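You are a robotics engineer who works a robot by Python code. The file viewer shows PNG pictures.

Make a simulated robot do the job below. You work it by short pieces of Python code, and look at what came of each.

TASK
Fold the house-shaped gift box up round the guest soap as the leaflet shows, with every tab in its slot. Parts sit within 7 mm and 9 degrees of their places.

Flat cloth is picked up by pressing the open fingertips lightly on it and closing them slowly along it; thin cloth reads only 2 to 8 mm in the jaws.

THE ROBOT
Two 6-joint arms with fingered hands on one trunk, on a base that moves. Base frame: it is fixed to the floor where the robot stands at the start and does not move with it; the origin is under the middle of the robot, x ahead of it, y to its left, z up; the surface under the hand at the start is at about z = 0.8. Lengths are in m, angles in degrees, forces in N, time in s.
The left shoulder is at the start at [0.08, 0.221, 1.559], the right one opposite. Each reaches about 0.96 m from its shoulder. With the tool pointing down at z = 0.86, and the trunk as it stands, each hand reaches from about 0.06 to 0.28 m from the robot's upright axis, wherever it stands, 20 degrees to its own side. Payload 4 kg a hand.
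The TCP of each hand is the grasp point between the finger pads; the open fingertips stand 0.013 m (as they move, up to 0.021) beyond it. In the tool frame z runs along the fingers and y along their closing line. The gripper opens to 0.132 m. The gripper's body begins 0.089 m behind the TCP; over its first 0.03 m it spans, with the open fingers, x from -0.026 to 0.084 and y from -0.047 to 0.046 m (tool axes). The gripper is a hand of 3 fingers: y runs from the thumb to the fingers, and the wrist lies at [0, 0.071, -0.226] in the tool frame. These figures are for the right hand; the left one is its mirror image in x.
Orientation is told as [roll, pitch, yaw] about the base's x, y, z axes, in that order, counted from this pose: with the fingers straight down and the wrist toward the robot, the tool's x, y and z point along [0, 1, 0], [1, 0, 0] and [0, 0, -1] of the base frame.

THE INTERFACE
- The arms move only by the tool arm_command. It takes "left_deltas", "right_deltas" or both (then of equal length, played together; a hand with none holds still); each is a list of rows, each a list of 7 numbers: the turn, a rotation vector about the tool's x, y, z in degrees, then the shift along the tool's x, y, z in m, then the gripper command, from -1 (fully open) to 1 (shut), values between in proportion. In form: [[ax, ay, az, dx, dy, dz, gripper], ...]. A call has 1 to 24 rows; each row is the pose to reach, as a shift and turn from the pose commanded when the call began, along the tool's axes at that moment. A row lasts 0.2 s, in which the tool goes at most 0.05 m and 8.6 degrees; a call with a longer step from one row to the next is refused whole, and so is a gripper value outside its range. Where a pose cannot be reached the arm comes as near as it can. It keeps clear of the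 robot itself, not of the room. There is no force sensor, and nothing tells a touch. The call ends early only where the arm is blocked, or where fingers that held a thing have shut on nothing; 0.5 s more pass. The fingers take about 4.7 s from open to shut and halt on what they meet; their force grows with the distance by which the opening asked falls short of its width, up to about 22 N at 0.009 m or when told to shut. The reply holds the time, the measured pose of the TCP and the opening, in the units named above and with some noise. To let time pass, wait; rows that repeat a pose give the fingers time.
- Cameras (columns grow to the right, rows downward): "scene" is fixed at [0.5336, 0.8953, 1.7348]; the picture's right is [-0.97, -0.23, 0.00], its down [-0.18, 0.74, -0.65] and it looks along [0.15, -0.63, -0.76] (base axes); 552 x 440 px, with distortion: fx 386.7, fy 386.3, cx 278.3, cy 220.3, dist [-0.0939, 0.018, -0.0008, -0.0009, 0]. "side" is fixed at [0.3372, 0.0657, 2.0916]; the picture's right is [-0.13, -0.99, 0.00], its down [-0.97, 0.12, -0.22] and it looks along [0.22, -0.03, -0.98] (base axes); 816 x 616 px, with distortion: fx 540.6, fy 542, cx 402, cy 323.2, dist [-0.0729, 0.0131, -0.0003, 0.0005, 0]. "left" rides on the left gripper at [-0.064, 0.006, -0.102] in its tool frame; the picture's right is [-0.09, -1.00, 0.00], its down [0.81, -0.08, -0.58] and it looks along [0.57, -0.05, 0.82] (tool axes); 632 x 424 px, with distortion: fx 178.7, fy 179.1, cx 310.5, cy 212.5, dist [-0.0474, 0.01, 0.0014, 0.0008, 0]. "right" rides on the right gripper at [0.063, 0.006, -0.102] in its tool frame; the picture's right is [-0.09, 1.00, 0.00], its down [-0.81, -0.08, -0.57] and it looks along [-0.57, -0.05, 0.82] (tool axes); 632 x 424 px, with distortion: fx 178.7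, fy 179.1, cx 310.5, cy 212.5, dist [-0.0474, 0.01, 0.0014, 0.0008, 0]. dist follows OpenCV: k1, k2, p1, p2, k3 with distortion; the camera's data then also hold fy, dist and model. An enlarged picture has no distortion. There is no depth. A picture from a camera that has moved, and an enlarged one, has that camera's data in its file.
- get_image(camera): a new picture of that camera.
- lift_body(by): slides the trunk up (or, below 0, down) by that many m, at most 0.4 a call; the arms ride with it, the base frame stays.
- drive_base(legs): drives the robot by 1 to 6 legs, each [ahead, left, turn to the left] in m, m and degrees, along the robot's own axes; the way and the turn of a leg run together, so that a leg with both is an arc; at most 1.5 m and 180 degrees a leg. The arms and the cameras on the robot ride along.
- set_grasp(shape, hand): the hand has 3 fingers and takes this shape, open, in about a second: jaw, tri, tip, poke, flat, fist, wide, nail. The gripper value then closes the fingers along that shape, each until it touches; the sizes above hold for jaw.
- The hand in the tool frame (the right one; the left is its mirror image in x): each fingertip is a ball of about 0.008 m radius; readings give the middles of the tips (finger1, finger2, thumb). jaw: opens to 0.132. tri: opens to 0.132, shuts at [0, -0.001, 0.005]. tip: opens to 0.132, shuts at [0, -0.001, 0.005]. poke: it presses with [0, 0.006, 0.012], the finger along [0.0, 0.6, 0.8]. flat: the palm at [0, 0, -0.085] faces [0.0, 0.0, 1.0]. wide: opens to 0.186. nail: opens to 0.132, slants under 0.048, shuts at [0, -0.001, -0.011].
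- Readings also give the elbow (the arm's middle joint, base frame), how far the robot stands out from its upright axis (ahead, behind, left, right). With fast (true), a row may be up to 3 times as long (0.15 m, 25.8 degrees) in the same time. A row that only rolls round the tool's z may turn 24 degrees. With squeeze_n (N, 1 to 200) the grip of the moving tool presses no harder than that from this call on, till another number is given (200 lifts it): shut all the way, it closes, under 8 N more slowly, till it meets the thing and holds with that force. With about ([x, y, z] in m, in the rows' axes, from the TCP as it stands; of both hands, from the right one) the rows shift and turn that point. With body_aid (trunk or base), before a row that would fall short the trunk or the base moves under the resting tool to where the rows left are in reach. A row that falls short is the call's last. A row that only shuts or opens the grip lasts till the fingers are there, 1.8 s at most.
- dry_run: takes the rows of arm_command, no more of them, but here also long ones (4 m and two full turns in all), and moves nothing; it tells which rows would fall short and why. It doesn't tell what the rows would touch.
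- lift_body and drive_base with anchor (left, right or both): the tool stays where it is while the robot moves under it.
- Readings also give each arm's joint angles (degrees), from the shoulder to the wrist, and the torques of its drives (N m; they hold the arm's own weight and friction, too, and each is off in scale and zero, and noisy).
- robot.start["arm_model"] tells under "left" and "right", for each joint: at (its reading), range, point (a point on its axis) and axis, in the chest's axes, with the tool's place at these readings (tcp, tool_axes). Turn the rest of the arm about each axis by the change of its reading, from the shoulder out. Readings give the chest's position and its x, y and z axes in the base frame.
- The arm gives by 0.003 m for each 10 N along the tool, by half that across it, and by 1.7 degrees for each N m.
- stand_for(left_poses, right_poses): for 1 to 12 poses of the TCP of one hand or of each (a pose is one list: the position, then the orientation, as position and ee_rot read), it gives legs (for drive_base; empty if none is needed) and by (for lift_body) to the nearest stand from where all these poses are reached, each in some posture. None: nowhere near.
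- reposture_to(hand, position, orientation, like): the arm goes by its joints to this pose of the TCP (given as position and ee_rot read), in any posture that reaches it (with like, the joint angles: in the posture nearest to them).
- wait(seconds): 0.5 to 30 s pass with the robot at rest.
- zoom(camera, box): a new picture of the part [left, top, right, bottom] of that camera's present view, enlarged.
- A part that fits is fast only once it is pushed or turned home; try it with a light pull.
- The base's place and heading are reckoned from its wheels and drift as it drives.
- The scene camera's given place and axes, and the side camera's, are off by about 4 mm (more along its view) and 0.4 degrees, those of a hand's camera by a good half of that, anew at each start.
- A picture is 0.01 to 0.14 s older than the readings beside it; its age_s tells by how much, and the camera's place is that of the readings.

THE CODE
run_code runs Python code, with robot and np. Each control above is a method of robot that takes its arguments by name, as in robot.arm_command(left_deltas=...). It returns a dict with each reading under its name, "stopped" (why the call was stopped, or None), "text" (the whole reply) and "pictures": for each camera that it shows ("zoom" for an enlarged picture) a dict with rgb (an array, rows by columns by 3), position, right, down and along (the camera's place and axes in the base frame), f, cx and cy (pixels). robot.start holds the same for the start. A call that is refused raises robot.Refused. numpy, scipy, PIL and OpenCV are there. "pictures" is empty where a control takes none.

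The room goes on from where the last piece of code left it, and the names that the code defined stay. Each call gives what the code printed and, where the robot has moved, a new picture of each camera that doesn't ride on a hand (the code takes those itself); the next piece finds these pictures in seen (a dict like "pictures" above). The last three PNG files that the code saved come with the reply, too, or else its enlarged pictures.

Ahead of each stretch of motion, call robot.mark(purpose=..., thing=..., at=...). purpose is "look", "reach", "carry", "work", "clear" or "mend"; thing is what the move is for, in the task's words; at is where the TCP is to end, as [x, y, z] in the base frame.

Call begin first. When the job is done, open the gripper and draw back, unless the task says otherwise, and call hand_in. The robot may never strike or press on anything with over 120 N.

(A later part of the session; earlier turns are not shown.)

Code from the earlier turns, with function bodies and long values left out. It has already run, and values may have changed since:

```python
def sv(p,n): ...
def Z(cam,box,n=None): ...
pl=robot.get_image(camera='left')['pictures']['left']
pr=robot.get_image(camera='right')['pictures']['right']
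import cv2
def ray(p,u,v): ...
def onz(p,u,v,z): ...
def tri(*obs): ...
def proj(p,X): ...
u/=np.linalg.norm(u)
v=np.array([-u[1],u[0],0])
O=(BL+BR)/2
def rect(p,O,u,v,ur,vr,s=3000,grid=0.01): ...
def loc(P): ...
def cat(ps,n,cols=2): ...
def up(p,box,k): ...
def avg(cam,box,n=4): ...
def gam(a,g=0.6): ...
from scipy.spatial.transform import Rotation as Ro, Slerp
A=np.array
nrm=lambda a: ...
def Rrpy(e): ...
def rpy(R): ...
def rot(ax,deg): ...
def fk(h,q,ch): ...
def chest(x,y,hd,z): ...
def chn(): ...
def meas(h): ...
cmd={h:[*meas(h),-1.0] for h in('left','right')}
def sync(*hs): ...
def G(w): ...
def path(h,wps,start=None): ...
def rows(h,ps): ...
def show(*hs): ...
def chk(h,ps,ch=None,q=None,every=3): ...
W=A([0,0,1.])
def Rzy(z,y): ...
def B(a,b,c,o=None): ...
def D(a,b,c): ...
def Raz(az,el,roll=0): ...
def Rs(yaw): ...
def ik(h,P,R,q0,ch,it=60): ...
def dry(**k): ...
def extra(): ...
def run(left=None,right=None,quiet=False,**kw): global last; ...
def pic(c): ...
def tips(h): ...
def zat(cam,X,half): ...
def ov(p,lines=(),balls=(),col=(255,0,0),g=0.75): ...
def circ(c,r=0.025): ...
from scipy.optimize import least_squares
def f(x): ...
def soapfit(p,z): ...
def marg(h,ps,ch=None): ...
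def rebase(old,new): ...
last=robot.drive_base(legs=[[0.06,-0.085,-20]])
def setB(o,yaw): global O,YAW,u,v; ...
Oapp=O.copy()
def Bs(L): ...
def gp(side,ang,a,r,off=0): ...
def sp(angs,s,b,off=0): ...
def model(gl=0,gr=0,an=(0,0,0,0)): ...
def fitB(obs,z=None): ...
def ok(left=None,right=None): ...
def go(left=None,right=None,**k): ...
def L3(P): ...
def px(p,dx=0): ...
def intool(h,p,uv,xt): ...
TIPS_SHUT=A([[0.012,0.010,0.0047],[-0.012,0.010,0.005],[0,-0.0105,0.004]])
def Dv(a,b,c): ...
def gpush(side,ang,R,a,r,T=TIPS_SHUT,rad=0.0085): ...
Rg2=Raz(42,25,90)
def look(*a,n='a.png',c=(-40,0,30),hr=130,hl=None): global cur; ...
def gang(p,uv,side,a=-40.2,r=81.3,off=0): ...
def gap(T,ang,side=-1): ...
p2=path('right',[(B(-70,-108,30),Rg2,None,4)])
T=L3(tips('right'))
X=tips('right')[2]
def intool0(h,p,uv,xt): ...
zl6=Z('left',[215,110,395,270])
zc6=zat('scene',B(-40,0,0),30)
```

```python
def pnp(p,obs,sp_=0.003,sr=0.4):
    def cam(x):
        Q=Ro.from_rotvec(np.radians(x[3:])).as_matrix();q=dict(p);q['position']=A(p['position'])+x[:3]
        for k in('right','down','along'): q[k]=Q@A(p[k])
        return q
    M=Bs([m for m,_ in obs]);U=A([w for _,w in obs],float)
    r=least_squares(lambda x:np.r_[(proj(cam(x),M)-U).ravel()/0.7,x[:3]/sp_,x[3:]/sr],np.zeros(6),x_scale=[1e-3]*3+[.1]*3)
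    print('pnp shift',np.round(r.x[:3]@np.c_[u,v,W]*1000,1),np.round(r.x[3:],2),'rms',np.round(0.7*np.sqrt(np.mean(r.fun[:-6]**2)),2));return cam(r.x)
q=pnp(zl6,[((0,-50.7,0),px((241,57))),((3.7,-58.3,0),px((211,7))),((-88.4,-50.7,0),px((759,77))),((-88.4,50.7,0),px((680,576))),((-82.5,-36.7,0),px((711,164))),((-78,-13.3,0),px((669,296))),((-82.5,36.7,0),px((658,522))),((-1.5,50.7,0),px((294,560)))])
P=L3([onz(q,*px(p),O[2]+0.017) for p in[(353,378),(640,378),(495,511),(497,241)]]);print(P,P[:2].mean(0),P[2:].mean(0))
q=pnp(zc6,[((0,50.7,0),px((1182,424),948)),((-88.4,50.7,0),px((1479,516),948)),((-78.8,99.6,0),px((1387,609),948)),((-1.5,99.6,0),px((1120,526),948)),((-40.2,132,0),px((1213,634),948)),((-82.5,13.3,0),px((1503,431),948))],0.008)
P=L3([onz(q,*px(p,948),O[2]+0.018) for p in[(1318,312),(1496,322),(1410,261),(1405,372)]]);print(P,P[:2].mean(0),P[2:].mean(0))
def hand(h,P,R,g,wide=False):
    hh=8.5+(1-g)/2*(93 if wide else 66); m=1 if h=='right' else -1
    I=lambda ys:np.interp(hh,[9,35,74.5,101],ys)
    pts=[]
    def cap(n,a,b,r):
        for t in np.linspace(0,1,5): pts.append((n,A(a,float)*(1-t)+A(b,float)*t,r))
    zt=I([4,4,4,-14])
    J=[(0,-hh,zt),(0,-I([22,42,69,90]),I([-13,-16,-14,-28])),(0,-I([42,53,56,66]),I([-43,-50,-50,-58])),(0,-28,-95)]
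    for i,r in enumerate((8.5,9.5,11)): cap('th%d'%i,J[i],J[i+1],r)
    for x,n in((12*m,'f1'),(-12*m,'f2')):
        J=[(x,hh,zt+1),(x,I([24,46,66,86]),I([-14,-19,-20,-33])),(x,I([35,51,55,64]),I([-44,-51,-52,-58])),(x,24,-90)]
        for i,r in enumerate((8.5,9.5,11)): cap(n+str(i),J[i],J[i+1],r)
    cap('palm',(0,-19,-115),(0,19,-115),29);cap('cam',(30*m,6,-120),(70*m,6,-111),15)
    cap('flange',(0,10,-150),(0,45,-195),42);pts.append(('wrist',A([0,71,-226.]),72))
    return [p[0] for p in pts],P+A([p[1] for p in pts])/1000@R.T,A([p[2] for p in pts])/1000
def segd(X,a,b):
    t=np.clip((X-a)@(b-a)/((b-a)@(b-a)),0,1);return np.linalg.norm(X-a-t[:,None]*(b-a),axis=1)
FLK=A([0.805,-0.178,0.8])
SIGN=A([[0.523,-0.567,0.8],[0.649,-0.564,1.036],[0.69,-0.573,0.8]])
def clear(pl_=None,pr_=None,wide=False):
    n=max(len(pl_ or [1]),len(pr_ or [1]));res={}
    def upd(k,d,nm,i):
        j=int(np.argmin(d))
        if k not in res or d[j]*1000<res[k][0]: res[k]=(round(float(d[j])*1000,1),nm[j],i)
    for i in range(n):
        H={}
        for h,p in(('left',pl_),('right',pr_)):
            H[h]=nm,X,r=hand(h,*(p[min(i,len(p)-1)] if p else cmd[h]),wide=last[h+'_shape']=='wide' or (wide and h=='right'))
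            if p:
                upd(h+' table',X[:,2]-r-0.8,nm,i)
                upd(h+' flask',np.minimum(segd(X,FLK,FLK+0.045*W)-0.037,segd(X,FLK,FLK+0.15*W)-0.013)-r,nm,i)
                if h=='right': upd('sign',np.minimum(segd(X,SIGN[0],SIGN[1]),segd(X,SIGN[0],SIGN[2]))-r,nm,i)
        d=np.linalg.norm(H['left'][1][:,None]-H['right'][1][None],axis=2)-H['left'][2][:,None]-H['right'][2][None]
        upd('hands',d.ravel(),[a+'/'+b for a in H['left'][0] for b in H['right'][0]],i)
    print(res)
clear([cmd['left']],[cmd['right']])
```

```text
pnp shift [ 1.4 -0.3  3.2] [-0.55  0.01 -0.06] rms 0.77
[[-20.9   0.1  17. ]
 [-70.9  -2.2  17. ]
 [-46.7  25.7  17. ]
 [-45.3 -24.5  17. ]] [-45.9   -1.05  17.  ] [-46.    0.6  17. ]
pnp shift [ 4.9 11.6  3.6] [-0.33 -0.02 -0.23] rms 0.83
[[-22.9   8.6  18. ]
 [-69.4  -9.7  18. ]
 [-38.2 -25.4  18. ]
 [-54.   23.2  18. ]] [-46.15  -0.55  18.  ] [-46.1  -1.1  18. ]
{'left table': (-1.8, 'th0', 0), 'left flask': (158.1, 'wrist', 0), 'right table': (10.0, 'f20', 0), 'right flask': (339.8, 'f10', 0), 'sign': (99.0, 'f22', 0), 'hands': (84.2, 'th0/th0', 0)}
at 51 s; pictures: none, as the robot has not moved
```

```python
Rp90=Raz(0,28,90)
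def pinchpose(ang,a=-54,r=40): return B(*gp(-1,ang,a,r,0.8)),rot(u,90-ang)@Rp90
Pg,Rg=pinchpose(49)
Pg=Pg+Dv(1,-0.5,-3)/1000   # the right hand reads about this much off its aim
print(L3(Pg),L3(Pg+TIPS_SHUT@Rg.T))
pR=path('right',[(B(-104,-103,28),Raz(36,24,105),G(0.016),4),(Pg-0.051*u,Rg,G(0.028),5),(Pg,None,None,5)])
clear(None,pR)
robot.mark(purpose='reach',thing='right gable',at=list(map(float,Pg)))
go(right=pR)
look(0,49,c=(-40,-50,30))
```

```text
[-53.  -78.   26.7] [[-43.2 -91.1  26.4]
 [-54.2 -77.1  10.3]
 [-49.5 -68.9  32.1]]
{'right table': (-10.3, 'wrist', 13), 'right flask': (297.0, 'th0', 13), 'sign': (107.7, 'f22', 0), 'hands': (45.0, 'f10/th0', 13)}
right min [   9.  -10.    0.   60.   67. -101.   -8.] max [ 22.   6.   0.  68. 113. -72.  11.] step 8.0 err 0.0002
right [ 0.5203 -0.3944  0.83  ] [62.1, 41.0, -103.1] w 0.0289 err mm [-0.5  2.5  1.8] deg [-0.  -0.1  0.2] 
   q [8.8, -3.2, 0.0, 62.1, 112.6, -71.8, 10.5] tq [0.26, 4.99, -1.88, 8.15, 0.83, -0.32, -0.22] 
   tips [[0.011, 0.0215, 0.0052], [-0.0114, 0.0216, 0.0054], [0.0002, -0.0237, 0.0043]]
t 54.8 chest [0.0462, -0.0963, 1.4512] base [0.0401, -0.0966, -19.9] stopped None
at 55 s; pictures: scene, side, a.png
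```

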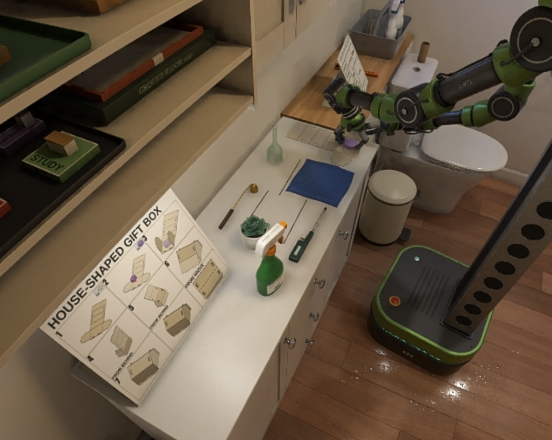

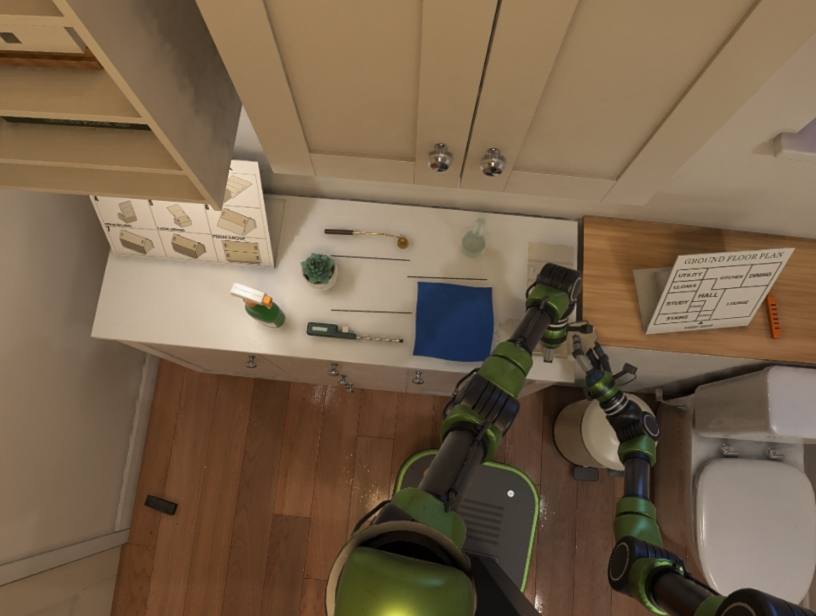

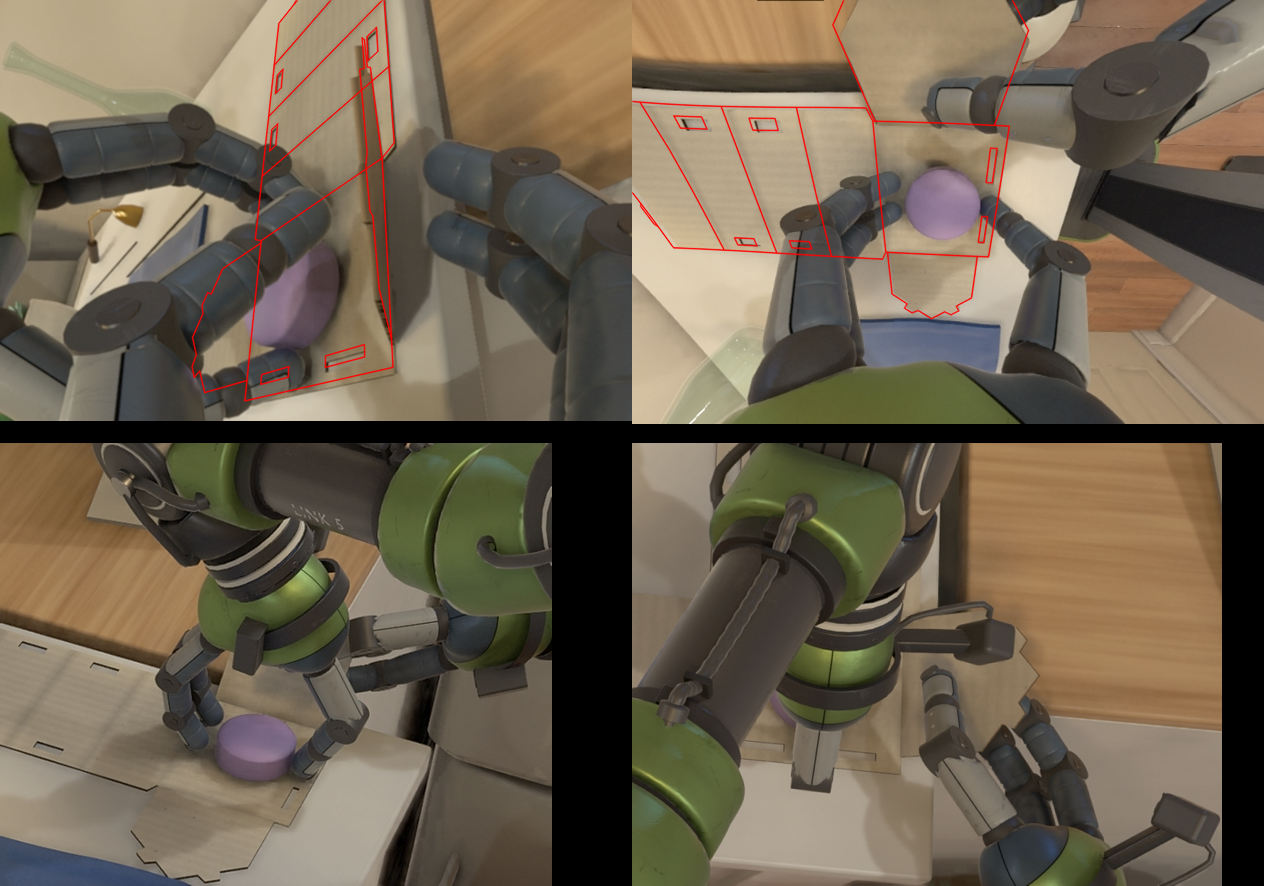

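```python
run(right=path('right',[(None,None,1.0,1)]),squeeze_n=14)
PL=cmd['left'][0]; print(L3(PL),L3(meas('left')[0]),L3(tips('left')))
Pm=L3(meas('left')[0])
Pn=B(Pm[0]+4.5,Pm[1]+1,19.5)
robot.mark(purpose='carry',thing='guest soap',at=list(map(float,Pn)))
go(path('left',[(B(Pm[0]-1.5,Pm[1],19.5),None,None,3),(Pn,None,None,3)]))
print(L3(tips('left')))
zl6=Z('left',[215,110,395,270]);zc6=zat('scene',B(-40,0,0),30)
cat([cv2.resize(gam(z['rgb'],0.9),None,fx=1.5,fy=1.5) for z in(zl6,zat('right',B(-40,-50,30),130))],'a.png')
```

```text
right [ 0.5212 -0.395   0.8308] [62.0, 40.9, -103.1] w 0.0 err mm [0.4 1.9 2.6] deg [-0.1  0.   0.2] 
   q [8.7, -3.1, 0.0, 62.0, 112.6, -71.7, 10.5] tq [0.49, 5.07, -1.89, 8.8, 0.77, -0.47, -0.2] 
   tips [[0.0123, 0.0047, 0.0046], [-0.0116, 0.0062, 0.0056], [-0.0003, -0.009, 0.0031]]
t 56.7 chest [0.0464, -0.0963, 1.4512] base [0.0402, -0.0966, -19.9] stopped None
[-51.7  -1.2  11. ] [-48.1  -1.5  17. ] [[-13.8 -15.7  16.6]
 [-11.8   7.4  10.7]
 [-83.8  -0.2  12.6]]
left min [ -22.   34.    0.   40.   25. -106.   21.] max [ -22.   36.    0.   42.   25. -105.   22.] step 1.0 err 0.0001
left [ 0.5495 -0.3245  0.8211] [-12.2, -2.8, -16.3] w 0.0547 err mm [ 1.7 -0.8  0.1] deg [-0.1  0.2  0.1] 
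   q [-21.9, 35.1, 0.0, 41.0, 25.0, -105.8, 21.4] tq [-2.75, 17.0, -2.02, 6.23, 0.23, -0.29, 0.22] 
   tips [[-0.0117, 0.0349, 0.0045], [0.0122, 0.0355, 0.0054], [0.0, -0.0373, 0.0036]]
t 58.4 chest [0.0468, -0.0969, 1.4512] base [0.0401, -0.0966, -19.9] stopped None
[[ -7.5 -15.1  19.4]
 [ -5.4   8.   13.5]
 [-78.8   0.2  14.3]]
at 58 s; pictures: scene, side, a.png
```

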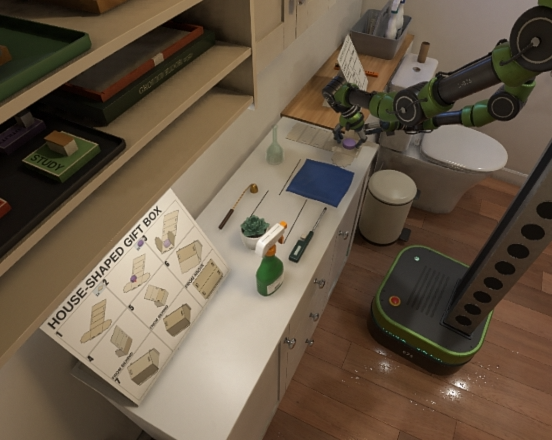

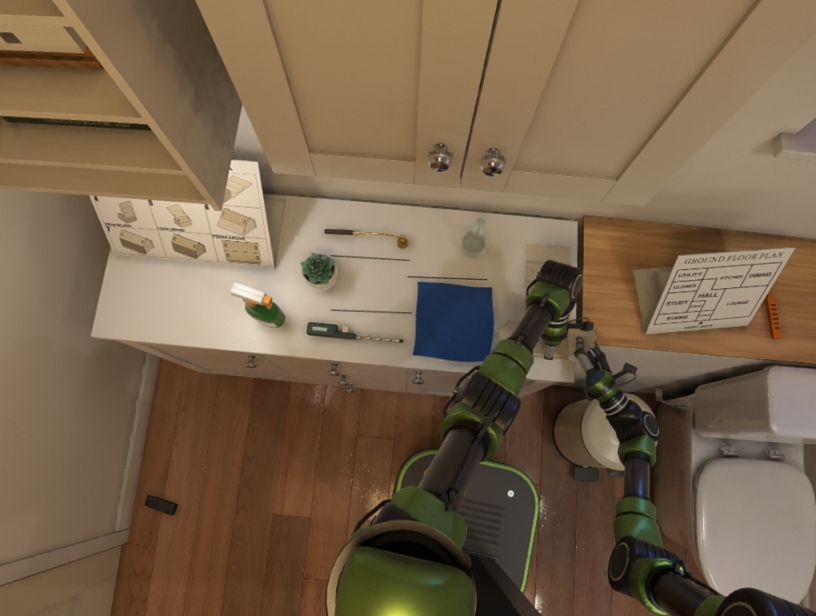

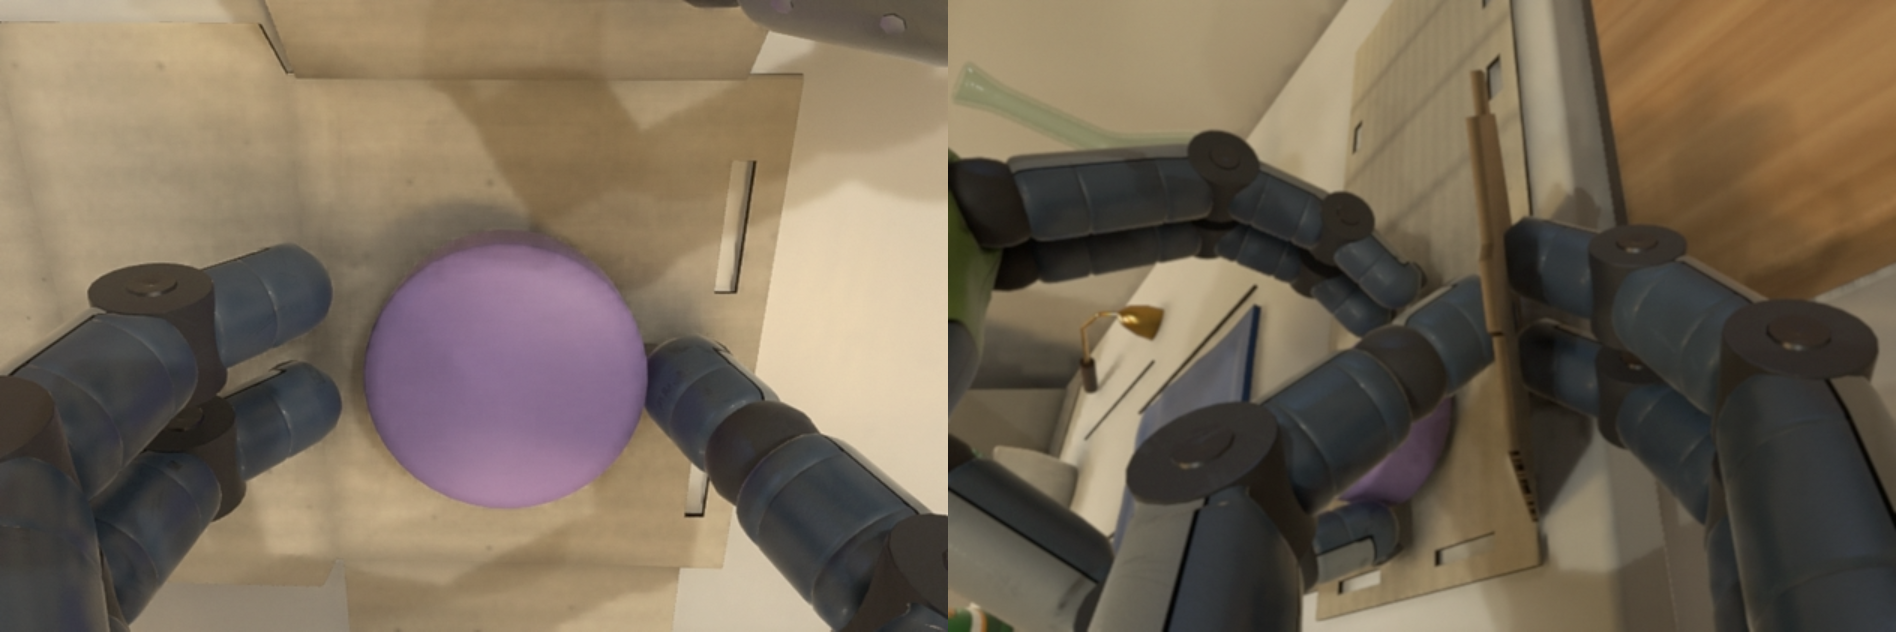

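```python
def corr(p,sh,rv):
    Q=Ro.from_rotvec(np.radians(rv)).as_matrix();q=dict(p);q['position']=A(p['position'])+sh
    for k in('right','down','along'): q[k]=Q@A(p[k])
    return q
RL_=meas('left')[1]; LC=(RL_.T@Dv(1.4,-0.3,3.2)/1000,RL_.T@A([-0.55,0.01,-0.06]))
def fixl(p): R=meas('left')[1]; return corr(p,R@LC[0],R@LC[1])
q=fixl(zl6)
ob=[((0,-50.7,0),(293,72)),((3.7,-58.3,0),(262,23)),((-88.4,-50.7,0),(804,75)),((-88.4,50.7,0),(724,568)),((-82.5,-36.7,0),(756,161)),((-78,-13.3,0),(715,293)),((-82.5,36.7,0),(704,516)),((3.7,58.3,0),(323,587))]
x=fitB([(q,m,px(p)) for m,p in ob]);setB([x[0],x[1],0.8015],x[3])
P=L3([onz(q,*px(p),O[2]+0.017) for p in[(366,378),(647,378),(505,508),(507,244)]]);print(P[:2].mean(0),P[2:].mean(0))
print(L3(meas('right')[0]),L3(cmd['right'][0]),L3(tips('right')))
TH=A([0,-0.0745,0.004])
def thumb(a,b,c,R,g=-1): return B(a,b,c)-R@A([0,-(0.0085+(1-g)/2*0.066),0.004])
Rl=Raz(-88,10,-25)
pL=path('left',[(B(-44,0,50),None,G(0.064),3),(B(-25,60,85),Raz(-55,52,-30),-0.6,8),(thumb(0,160,40,Rl),Rl,-1,8)])
clear(pL);print(ok(pL));chk('left',pL)
```

```text
fit [  0.5876  -0.3298   0.8054 -11.5652] res [-1.4 -0.2  1.8 -0.6 -0.7  0.3 -0.1  1.5 -0.1  0.5 -0.8 -1.6  0.9  0.2  0.6  0.2]
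[-38.4   0.6  17. ] [-38.45   2.15  17.  ]
[-52.4 -77.4  29.5] [-52.  -79.2  26.7] [[-42.8 -86.9  33. ]
 [-52.8 -73.6  15.7]
 [-49.6 -69.6  34.1]]
{'left table': (18.3, 'th0', 0), 'left flask': (94.0, 'f21', 18), 'hands': (46.6, 'th1/th2', 1)}
left min [ -22.   10.    0.   45.   17. -113.  -82.] max [ 13.  34.   0.  87.  40. -96.  24.] step 12.0 err 0.0002
True
2 [ -22.   32.    0.   51.   26. -112.   24.] err 0.000 elb [ 0.36 -0.07  1.15] wr [ 0.614 -0.293  1.076]
5 [ -21.   23.    0.   69.   22. -113.   16.] err 0.000 elb [ 0.33 -0.03  1.12] wr [ 0.59  -0.256  1.095]
8 [ -17.   15.    0.   81.   19. -110.    4.] err 0.000 elb [0.3 0.  1.1] wr [ 0.577 -0.205  1.102]
11 [ -10.   10.    0.   87.   20. -104.  -14.] err 0.000 elb [0.28 0.03 1.09] wr [ 0.581 -0.141  1.096]
14 [   1.   12.    0.   80.   29. -100.  -42.] err 0.000 elb [0.3  0.05 1.09] wr [ 0.626 -0.063  1.066]
17 [ 10.  21.   0.  60.  38. -98. -71.] err 0.000 elb [0.36 0.06 1.12] wr [0.689 0.    1.026]
18 [ 13.  27.   0.  48.  40. -96. -82.] err 0.000 elb [0.4  0.06 1.13] wr [0.714 0.017 1.011]
at 58 s; pictures: scene, side
```

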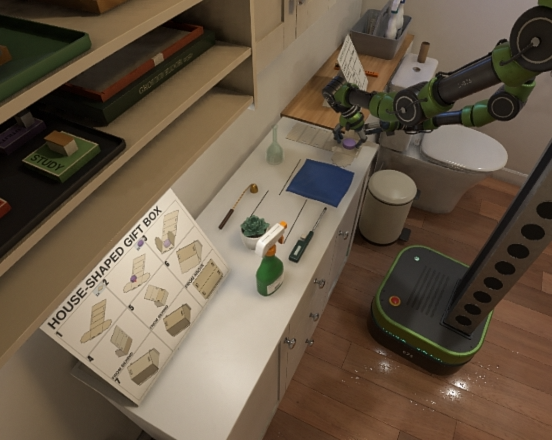

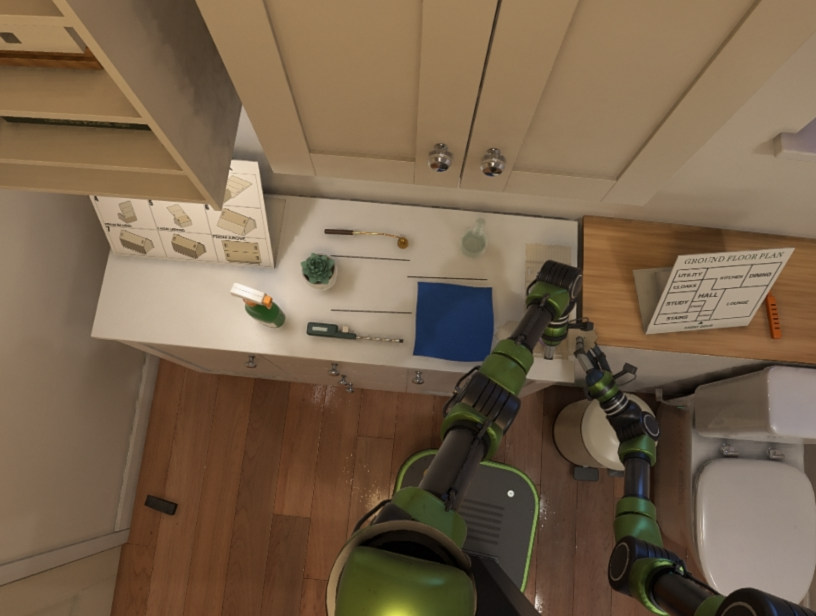

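```python
def about(ps,X,ax,deg): Q=rot(ax,deg); return [X+Q@(ps[0]-X),Q@ps[1],ps[2]]
R0g=list(cmd['right'])
def rpose(fold,tilt,dz=0):
    p=about(R0g,B(0,-52.5,-1),u,-fold); p=about(p,B(-88.4,0,-2),v,-tilt); p[0]=p[0]+W*dz/1000; return p
Rl=Raz(-88,2,-25)
pL=path('left',[(B(-44,0,48),None,G(0.064),3),(B(-15,55,80),Raz(-55,48,-30),-0.6,9),(thumb(14,128,28,Rl),Rl,-1,9)])
sm=lambda t:float(np.clip(t,0,1))**2*(3-2*float(np.clip(t,0,1)))
pR=[rpose(45*sm((i-5)/10),14*sm((i-11)/10),-1*sm((i-5)/10)) for i in range(1,22)]
clear(pL,pR)
robot.mark(purpose='reach',thing='left gable',at=list(map(float,pL[-1][0])))
go(pL,pR)
look(c=(-20,30,20),hr=None)
```

```text
{'left table': (17.7, 'th0', 0), 'left flask': (81.3, 'f22', 20), 'right table': (-10.3, 'wrist', 4), 'right flask': (286.5, 'th0', 13), 'sign': (131.5, 'f12', 4), 'hands': (46.8, 'th1/th2', 2)}
left min [ -22.   10.    0.   14.   19. -112.  -98.] max [ 11.  42.   0.  85.  48. -83.  24.] step 28.0 err 0.0097
right min [ -8. -13.   0.  60.  81. -72. -19.] max [  9.  -2.   0.  84. 113. -37.  12.] step 6.0 err 0.0002
left [ 0.659  -0.2129  0.8939] [-83.9, -64.2, -14.4] w 0.1319 err mm [ 0.7 -2.1 -3.2] deg [0.8 0.6 0.7] 
   q [11.1, 37.7, 0.0, 21.7, 47.8, -85.8, -93.1] tq [-3.41, 16.98, -2.21, 5.57, 0.69, -0.45, 0.22] 
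   tips [[-0.0121, 0.0737, 0.0042], [0.0112, 0.0742, 0.0062], [-0.0001, -0.0746, 0.0043]]
right [ 0.5145 -0.3653  0.8479] [77.2, -3.3, -103.6] w 0.0 err mm [-1.3  2.7  2.3] deg [0.3 0.  0.2] 
   q [-8.3, -13.5, 0.0, 79.3, 102.0, -38.3, -18.7] tq [1.38, 3.3, -1.65, 9.37, 0.42, -0.24, -0.18] 
   tips [[0.0123, 0.0047, 0.0046], [-0.0121, 0.0045, 0.0057], [0.0, -0.0087, 0.0029]]
t 64.0 chest [0.0455, -0.0954, 1.4513] base [0.0401, -0.0966, -19.9] stopped None
at 64 s; pictures: scene, side, a.png
```

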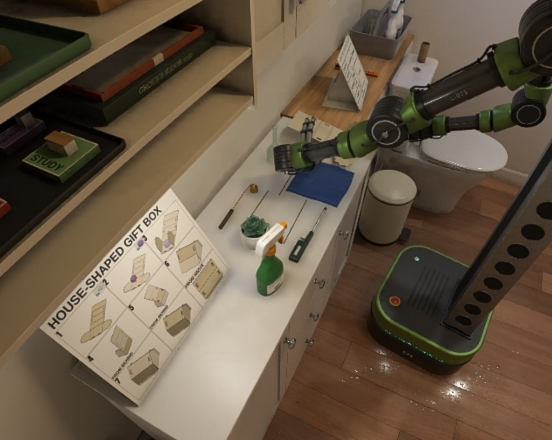

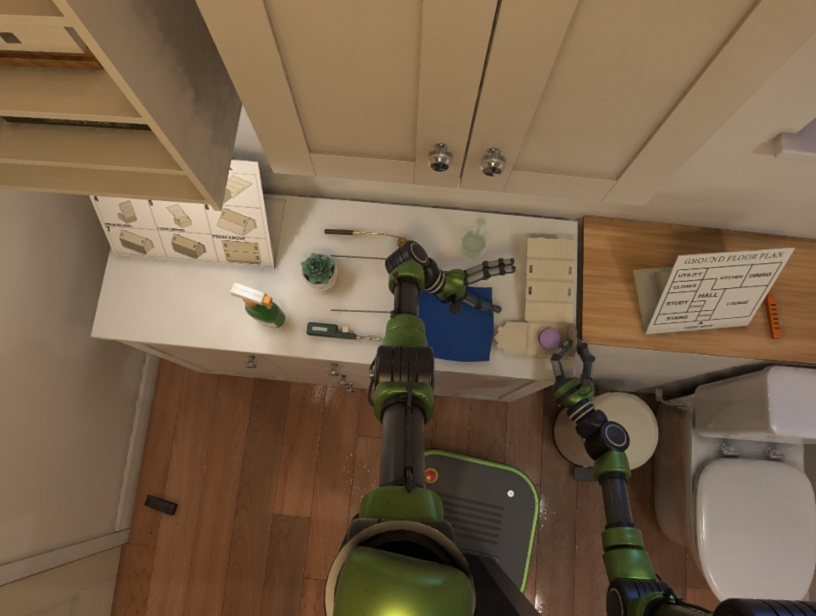

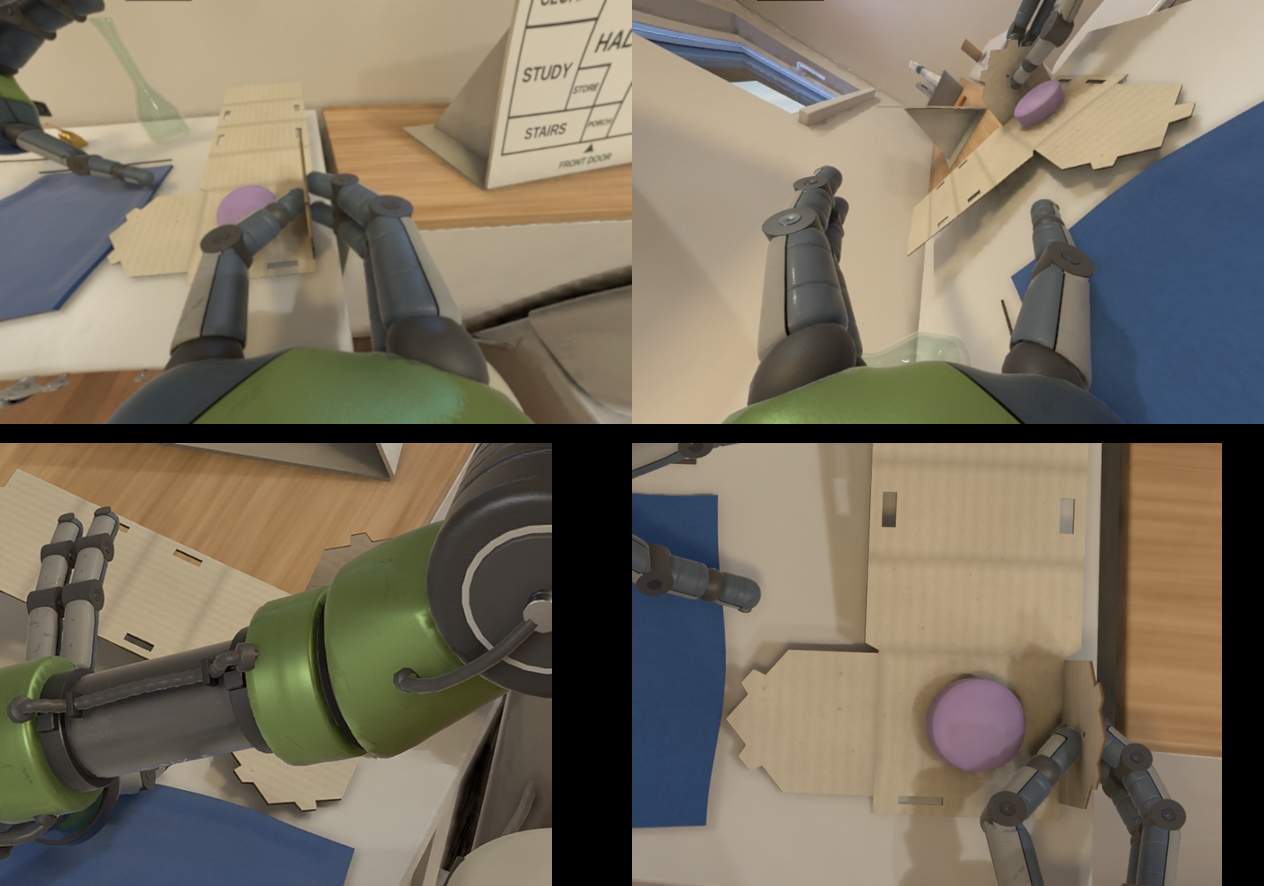

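```python
def fixf(p):
    Q=rot(W,-0.42);q=dict(p);q['position']=A([0.6127,-0.3135,0.8012])+Q@(A(p['position'])-Oapp)
    for k in('right','down','along'): q[k]=Q@A(p[k])
    return q
zl7=Z('left',[265,30,585,265]);zr7=Z('right',[90,70,350,290]);zs7=fixf(zat('side',B(40,20,30),95))
cat([cv2.resize(gam(z['rgb'],0.9),None,fx=1.5,fy=1.5) for z in(zl7,zr7)],'a.png');cat([ov(zs7,[],np.r_[tips('left'),tips('right')])],'b.png',1)
```

```text
at 64 s; pictures: a.png, b.png
```

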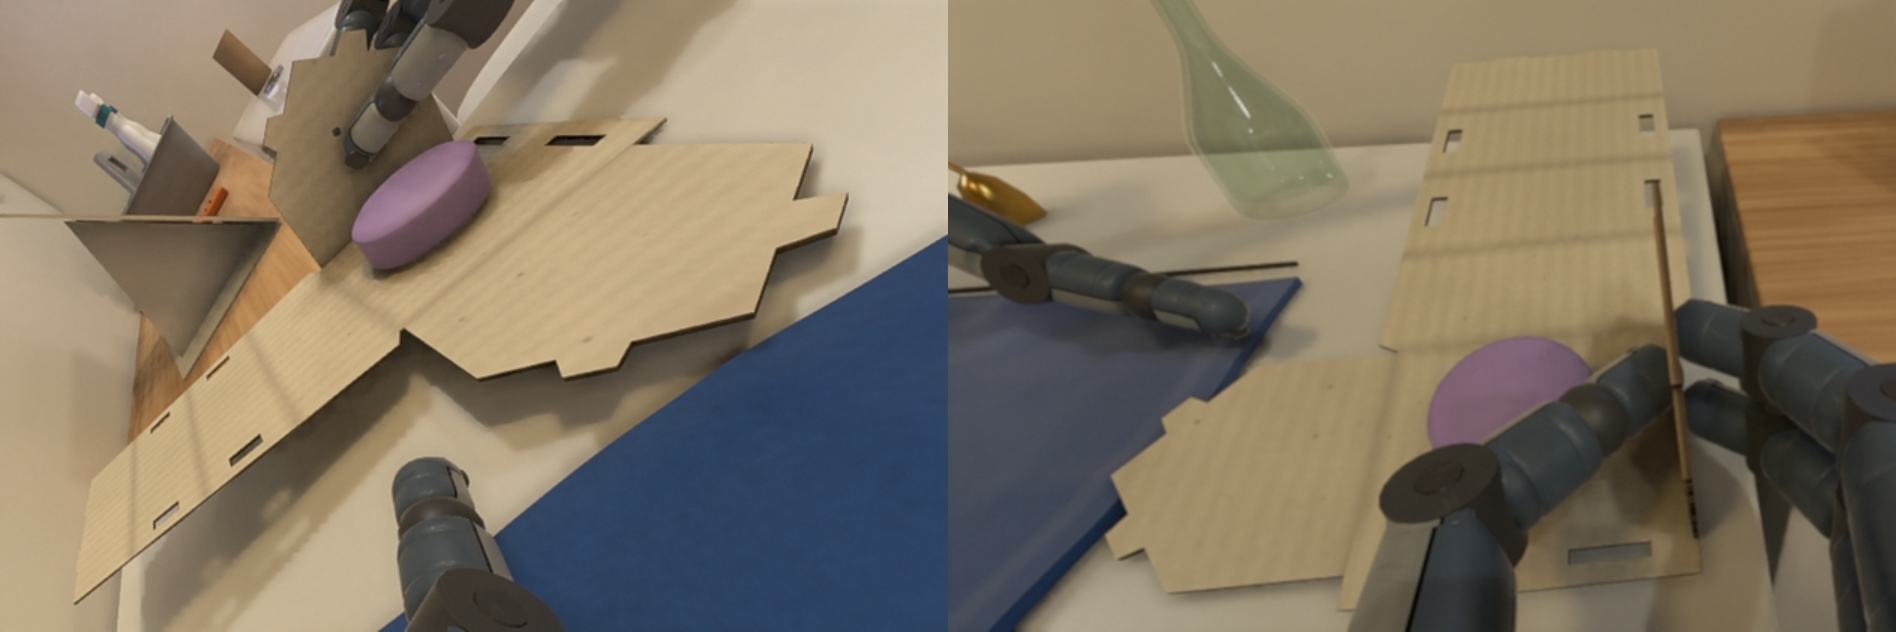

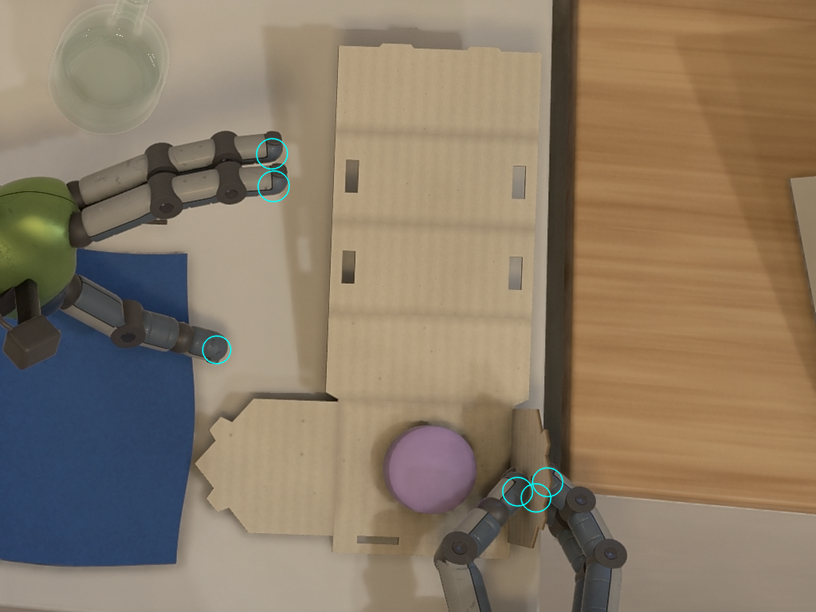

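```python
def mp(m,st):
    k=m[0]
    if k=='f': return A([m[1],m[2],0.])
    if k=='gl': return A(gp(1,st['gl'],*m[1:]))
    if k=='gr': return A(gp(-1,st['gr'],*m[1:]))
    return A(sp([st['a0'],st['a1'],st['a2'],st['a3']],*m[1:]))
def wp(m,st):
    Q=Ro.from_euler('xyz',[st['roll'],-st['tilt'],st['yaw']],degrees=True).as_matrix()
    return B(*(Q@mp(m,st)+[st['du'],st['dv'],st['dw']]))
ST0=dict(du=0,dv=0,dw=0,roll=0,tilt=0,yaw=0,gl=0,gr=0,a0=0,a1=0,a2=0,a3=0)
def fit(views,free,**init):
    st=dict(ST0,**init);n=len(free)
    def f(x):
        s=dict(st,**dict(zip(free,x[:n])));out=[]
        for i,(p,obs) in enumerate(views):
            c=x[n+6*i:n+6*i+6];q=corr(p,c[:3]/1000,c[3:])
            out.append((proj(q,A([wp(m,s) for m,_ in obs]))-A([w for _,w in obs])).ravel())
        return np.r_[np.concatenate(out),x[n:]/np.tile([1.5,1.5,1.5,.2,.2,.2],len(views))]
    r=least_squares(f,np.r_[[st[k] for k in free],np.zeros(6*len(views))],loss='soft_l1')
    st.update(zip(free,r.x[:n]));print({k:round(float(st[k]),1) for k in free});print('res',np.round(r.fun[:-6*len(views)]).astype(int));print('cams',np.round(r.x[n:],1))
    return st
oL=[(('f',-88.4,50.7),(666,118)),(('f',0,50.7),(403,329)),(('f',0,-50.7),(321,270)),(('gl',-78.8,49),(811,144)),(('gl',-40.2,81.3),(755,313)),(('gl',-1.5,49),(479,377)),(('s',203.5,58.3),(75,601)),(('s',203.5,-58.3),(92,479)),(('s',67,44.2),(260,434)),(('s',119.1,44.2),(177,501)),(('s',67,-51.6),(228,356)),(('s',119.1,-51.6),(169,412))]
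oR=[(('f',-88.4,50.7),(1338,609)),(('f',-88.4,-50.7),(1701,573)),(('gl',-78.8,49),(1169,591)),(('gl',-40.2,81.3),(1111,477)),(('gl',-1.5,49),(1257,365)),(('s',3.7,58.3),(1380,346)),(('s',203.5,58.3),(1452,64)),(('s',203.5,-58.3),(1659,50)),(('s',85.6,51.6),(1431,199)),(('s',137.8,51.6),(1447,131)),(('s',137.8,-51.6),(1653,115))]
oS=[(('f',-88.4,50.7),(333,551)),(('gl',-40.2,81.3),(195,464)),(('gl',-1.5,49),(254,398)),(('s',203.5,58.3),(339,46)),(('s',203.5,-58.3),(541,52)),(('f',0,50.7),(338,402)),(('f',0,-50.7),(513,408))]
st=fit([(fixl(zl7),[(m,px(p)) for m,p in oL]),(zr7,[(m,px(p,948)) for m,p in oR]),(zs7,oS)],['du','dv','dw','roll','tilt','yaw','gl','a0','a1'],tilt=14,dw=21)
for m in[('f',-88.4,50.7),('f',-88.4,-50.7),('gl',-1.5,49),('gl',-12.6,67.7),('gl',-40.2,81.3),('s',4,58),('s',50,58),('s',90,58),('s',203,58)]: print(m,L3(wp(m,st)))
print(L3(tips('left')))
```

```text
{'du': -6.5, 'dv': 2.3, 'dw': 19.1, 'roll': -0.5, 'tilt': 13.5, 'yaw': 1.9, 'gl': 0.9, 'a0': 0.0, 'a1': -0.5}
res [ 0  0 -1  1 -1  1  1  0  0 -2  0  0 -1  2  0  1  0 -1  2 -1  1  0  1 -1  0  1  0  0 -1  1  1 -1  0  1 -1  0  1  0 -1  0  1 -1  1  0  0  0 -1  1  0
  0 -1  1 -1  0  0  1  0 -3  2 -2]
cams [ 1.1 -2.  -2.3  0.3 -0.   0.3 -1.1  1.6  1.2 -0.  -0.  -0.1  0.   0.1  0.3 -0.  -0.   0. ]
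('f', -88.4, 50.7) [-94.   50.2  -2. ]
('f', -88.4, -50.7) [-90.8 -51.2  -1.1]
('gl', -1.5, 49) [-11.2 101.9  18.7]
('gl', -12.6, 67.7) [-22.7 120.3  16.2]
('gl', -40.2, 81.3) [-50.  133.    9.9]
('s', 4, 58) [-4.4 60.4 19.6]
('s', 50, 58) [40.3 61.9 30.4]
('s', 90, 58) [79.2 63.2 39.4]
('s', 203, 58) [189.3  66.9  64.9]
[[ 67.9 122.3 163.8]
 [ 89.1 121.7 154.1]
 [ 14.2 126.1  25.1]]
at 64 s; pictures: none, as the robot has not moved
```

```python
Rl=Raz(-88,6,-25)
pL=path('left',[(thumb(-10,134,19,Rl),Rl,None,4),(thumb(-20,122,12.5,Rl),None,None,3),(thumb(-24,104,12,Rl),None,None,4)])
pR=[rpose(45,14+3*sm(i/4),-1) for i in range(1,5)]
clear(pL,pR)
robot.mark(purpose='reach',thing='left gable',at=list(map(float,pL[-1][0])))
go(pL,pR);print(L3(tips('left')))
look(c=(-30,70,20),hr=130,hl=150)
```

```text
{'left table': (5.0, 'th0', 9), 'left flask': (88.2, 'f22', 0), 'right table': (17.2, 'wrist', 10), 'right flask': (291.9, 'th0', 0), 'sign': (174.8, 'f21', 0), 'hands': (124.0, 'th0/th2', 10)}
left min [  8.  26.   0.  24.  44. -90. -93.] max [ 11.  37.   0.  42.  47. -86. -84.] step 7.0 err 0.0002
right min [ -8. -12.   0.  76. 103. -40. -27.] max [ -8. -12.   0.  77. 108. -39. -21.] step 3.0 err 0.0001
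left [ 0.6154 -0.2317  0.8814] [-74.7, -63.8, -22.9] w 0.1319 err mm [-0.1 -0.4  0.3] deg [0.7 0.3 0.5] 
   q [7.4, 23.9, 0.0, 46.3, 45.1, -89.5, -81.9] tq [-3.52, 14.85, -2.06, 5.4, 0.8, -0.18, 0.16] 
   tips [[-0.0121, 0.0737, 0.0042], [0.0112, 0.0742, 0.0062], [-0.0001, -0.0746, 0.0043]]
right [ 0.5108 -0.3668  0.849 ] [80.4, -3.5, -103.9] w 0.0 err mm [-2.6  0.7  2.1] deg [-0.1 -0.1  0.1] 
   q [-8.2, -13.5, 0.0, 77.3, 107.8, -39.5, -26.5] tq [1.38, 3.4, -1.43, 9.79, 0.43, -0.34, -0.23] 
   tips [[0.0123, 0.0047, 0.0046], [-0.0121, 0.0045, 0.0057], [0.0, -0.0087, 0.0029]]
t 66.7 chest [0.0453, -0.0955, 1.4513] base [0.0401, -0.0966, -19.9] stopped None
[[ 28.8  90.  150.7]
 [ 50.1  90.  141. ]
 [-24.6 103.8  12.5]]
at 67 s; pictures: scene, side, a.png
```

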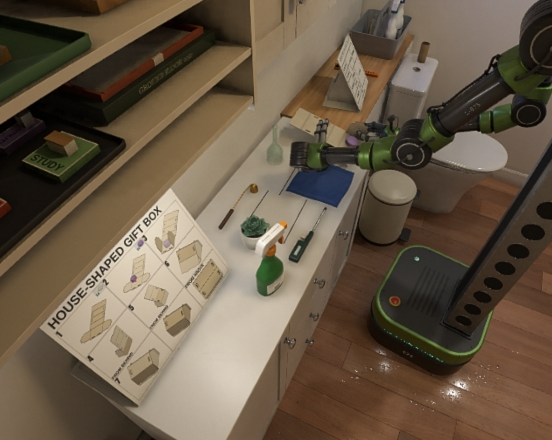

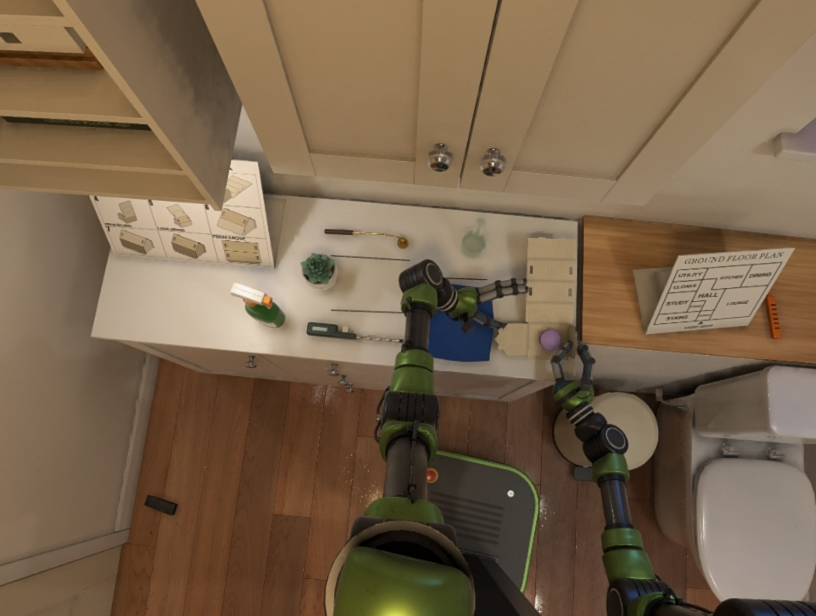

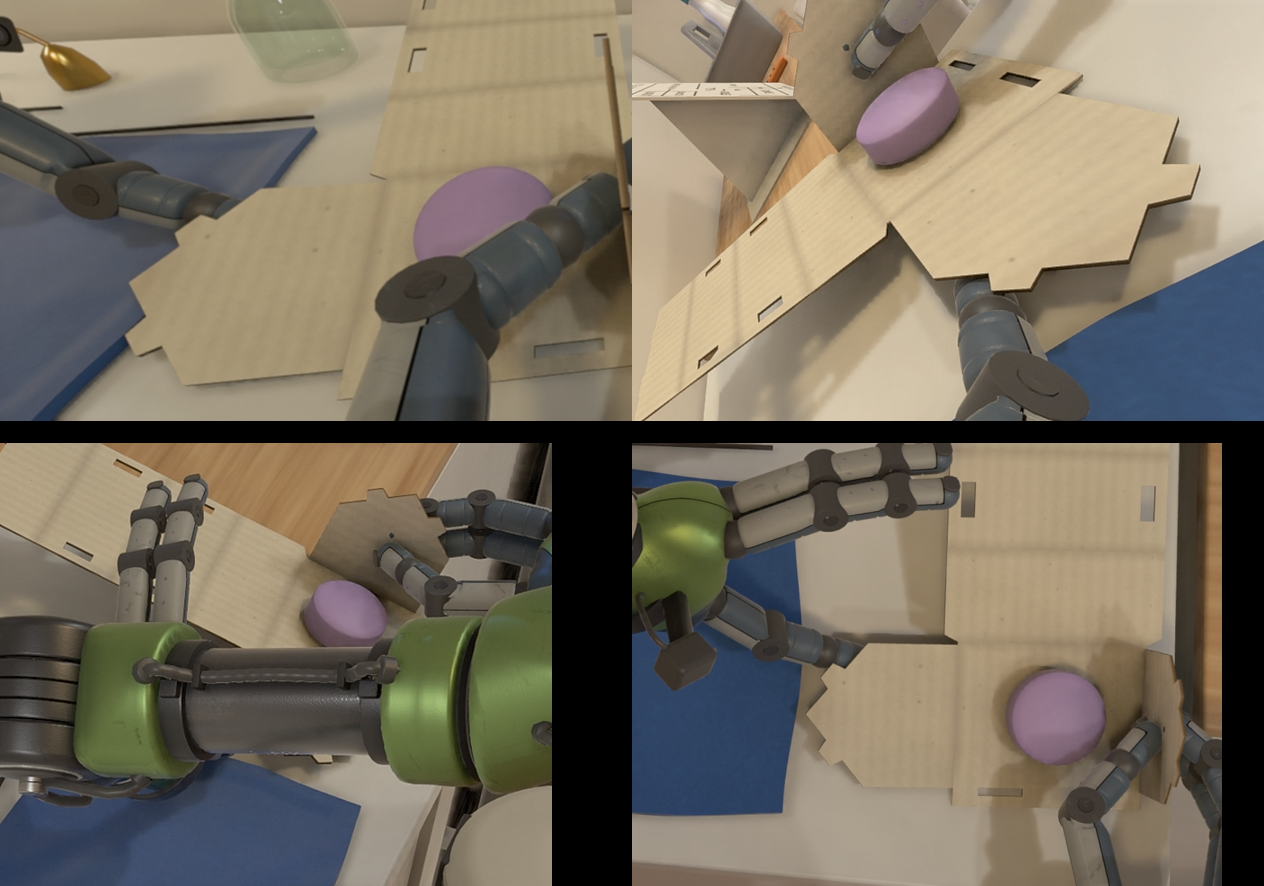

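```python
st.update(du=-8.8,dv=1.2,dw=23.6,tilt=16.5,yaw=1.4,roll=-0.5,a0=0,a1=0,gr=94)
def smodel(st):
    Q=Ro.from_euler('xyz',[st['roll'],-st['tilt'],st['yaw']],degrees=True).as_matrix()
    return [Bs(L3(l)@Q.T+[st['du'],st['dv'],st['dw']]) for l in model(st['gl'],st['gr'],[st[k] for k in('a0','a1','a2','a3')])]
def look(st=None,n='a.png',c=(-40,0,30),hr=130,hl=150,hs=65):
    global cur
    X=B(*c); cur=dict(r=zat('right',X,hr) if hr else pic('right'),l=zat('left',X,hl) if hl else pic('left'),c=fixf(zat('scene',X,45)),s=fixf(zat('side',X,hs)))
    M=smodel(st) if st else []
    cat([ov(cur['r'],M),ov(cur['l'],M),gam(cur['c']['rgb'],.75),cv2.resize(gam(cur['s']['rgb'],.75),(590,443),interpolation=cv2.INTER_AREA)],n)
def tg(ang,a,r,R): return thumb(*L3(wp(('gl',a,r,10),dict(st,gl=ang))),R)
pL=path('left',[(tg(t,a,r,Rl),None,None,2) for t,a,r in[(15,-21,51),(30,-23,49),(45,-24,47)]])
for p in pL: print(L3(p[0]+p[1]@TH))
clear(pL)
robot.mark(purpose='work',thing='left gable',at=list(map(float,pL[-1][0])))
go(pL);look(dict(st,gl=47),c=(-30,40,30))
```

```text
[-28.4 103.9  15.8]
[-32.2 103.2  20.2]
[-35.1 101.5  25.7]
[-37.5  98.8  31.4]
[-39.6  95.6  36.4]
[-41.2  91.7  41.1]
{'left table': (8.8, 'th0', 0), 'left flask': (119.2, 'wrist', 0), 'hands': (99.3, 'th0/th2', 5)}
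left min [  6.  19.   0.  46.  46. -94. -83.] max [  8.  24.   0.  58.  46. -90. -77.] step 3.0 err 0.0002
left [ 0.5968 -0.2417  0.9089] [-74.3, -63.8, -22.9] w 0.1319 err mm [ 0.7 -1.8 -1.3] deg [0.9 0.2 0.9] 
   q [5.7, 18.0, 0.0, 60.6, 45.8, -94.2, -74.7] tq [-3.55, 12.37, -2.41, 7.07, 0.95, -0.25, 0.18] 
   tips [[-0.0121, 0.0737, 0.0042], [0.0112, 0.0742, 0.0062], [-0.0001, -0.0746, 0.0043]]
t 68.4 chest [0.0451, -0.0955, 1.4513] base [0.0401, -0.0966, -19.9] stopped None
at 68 s; pictures: scene, side, a.png
```

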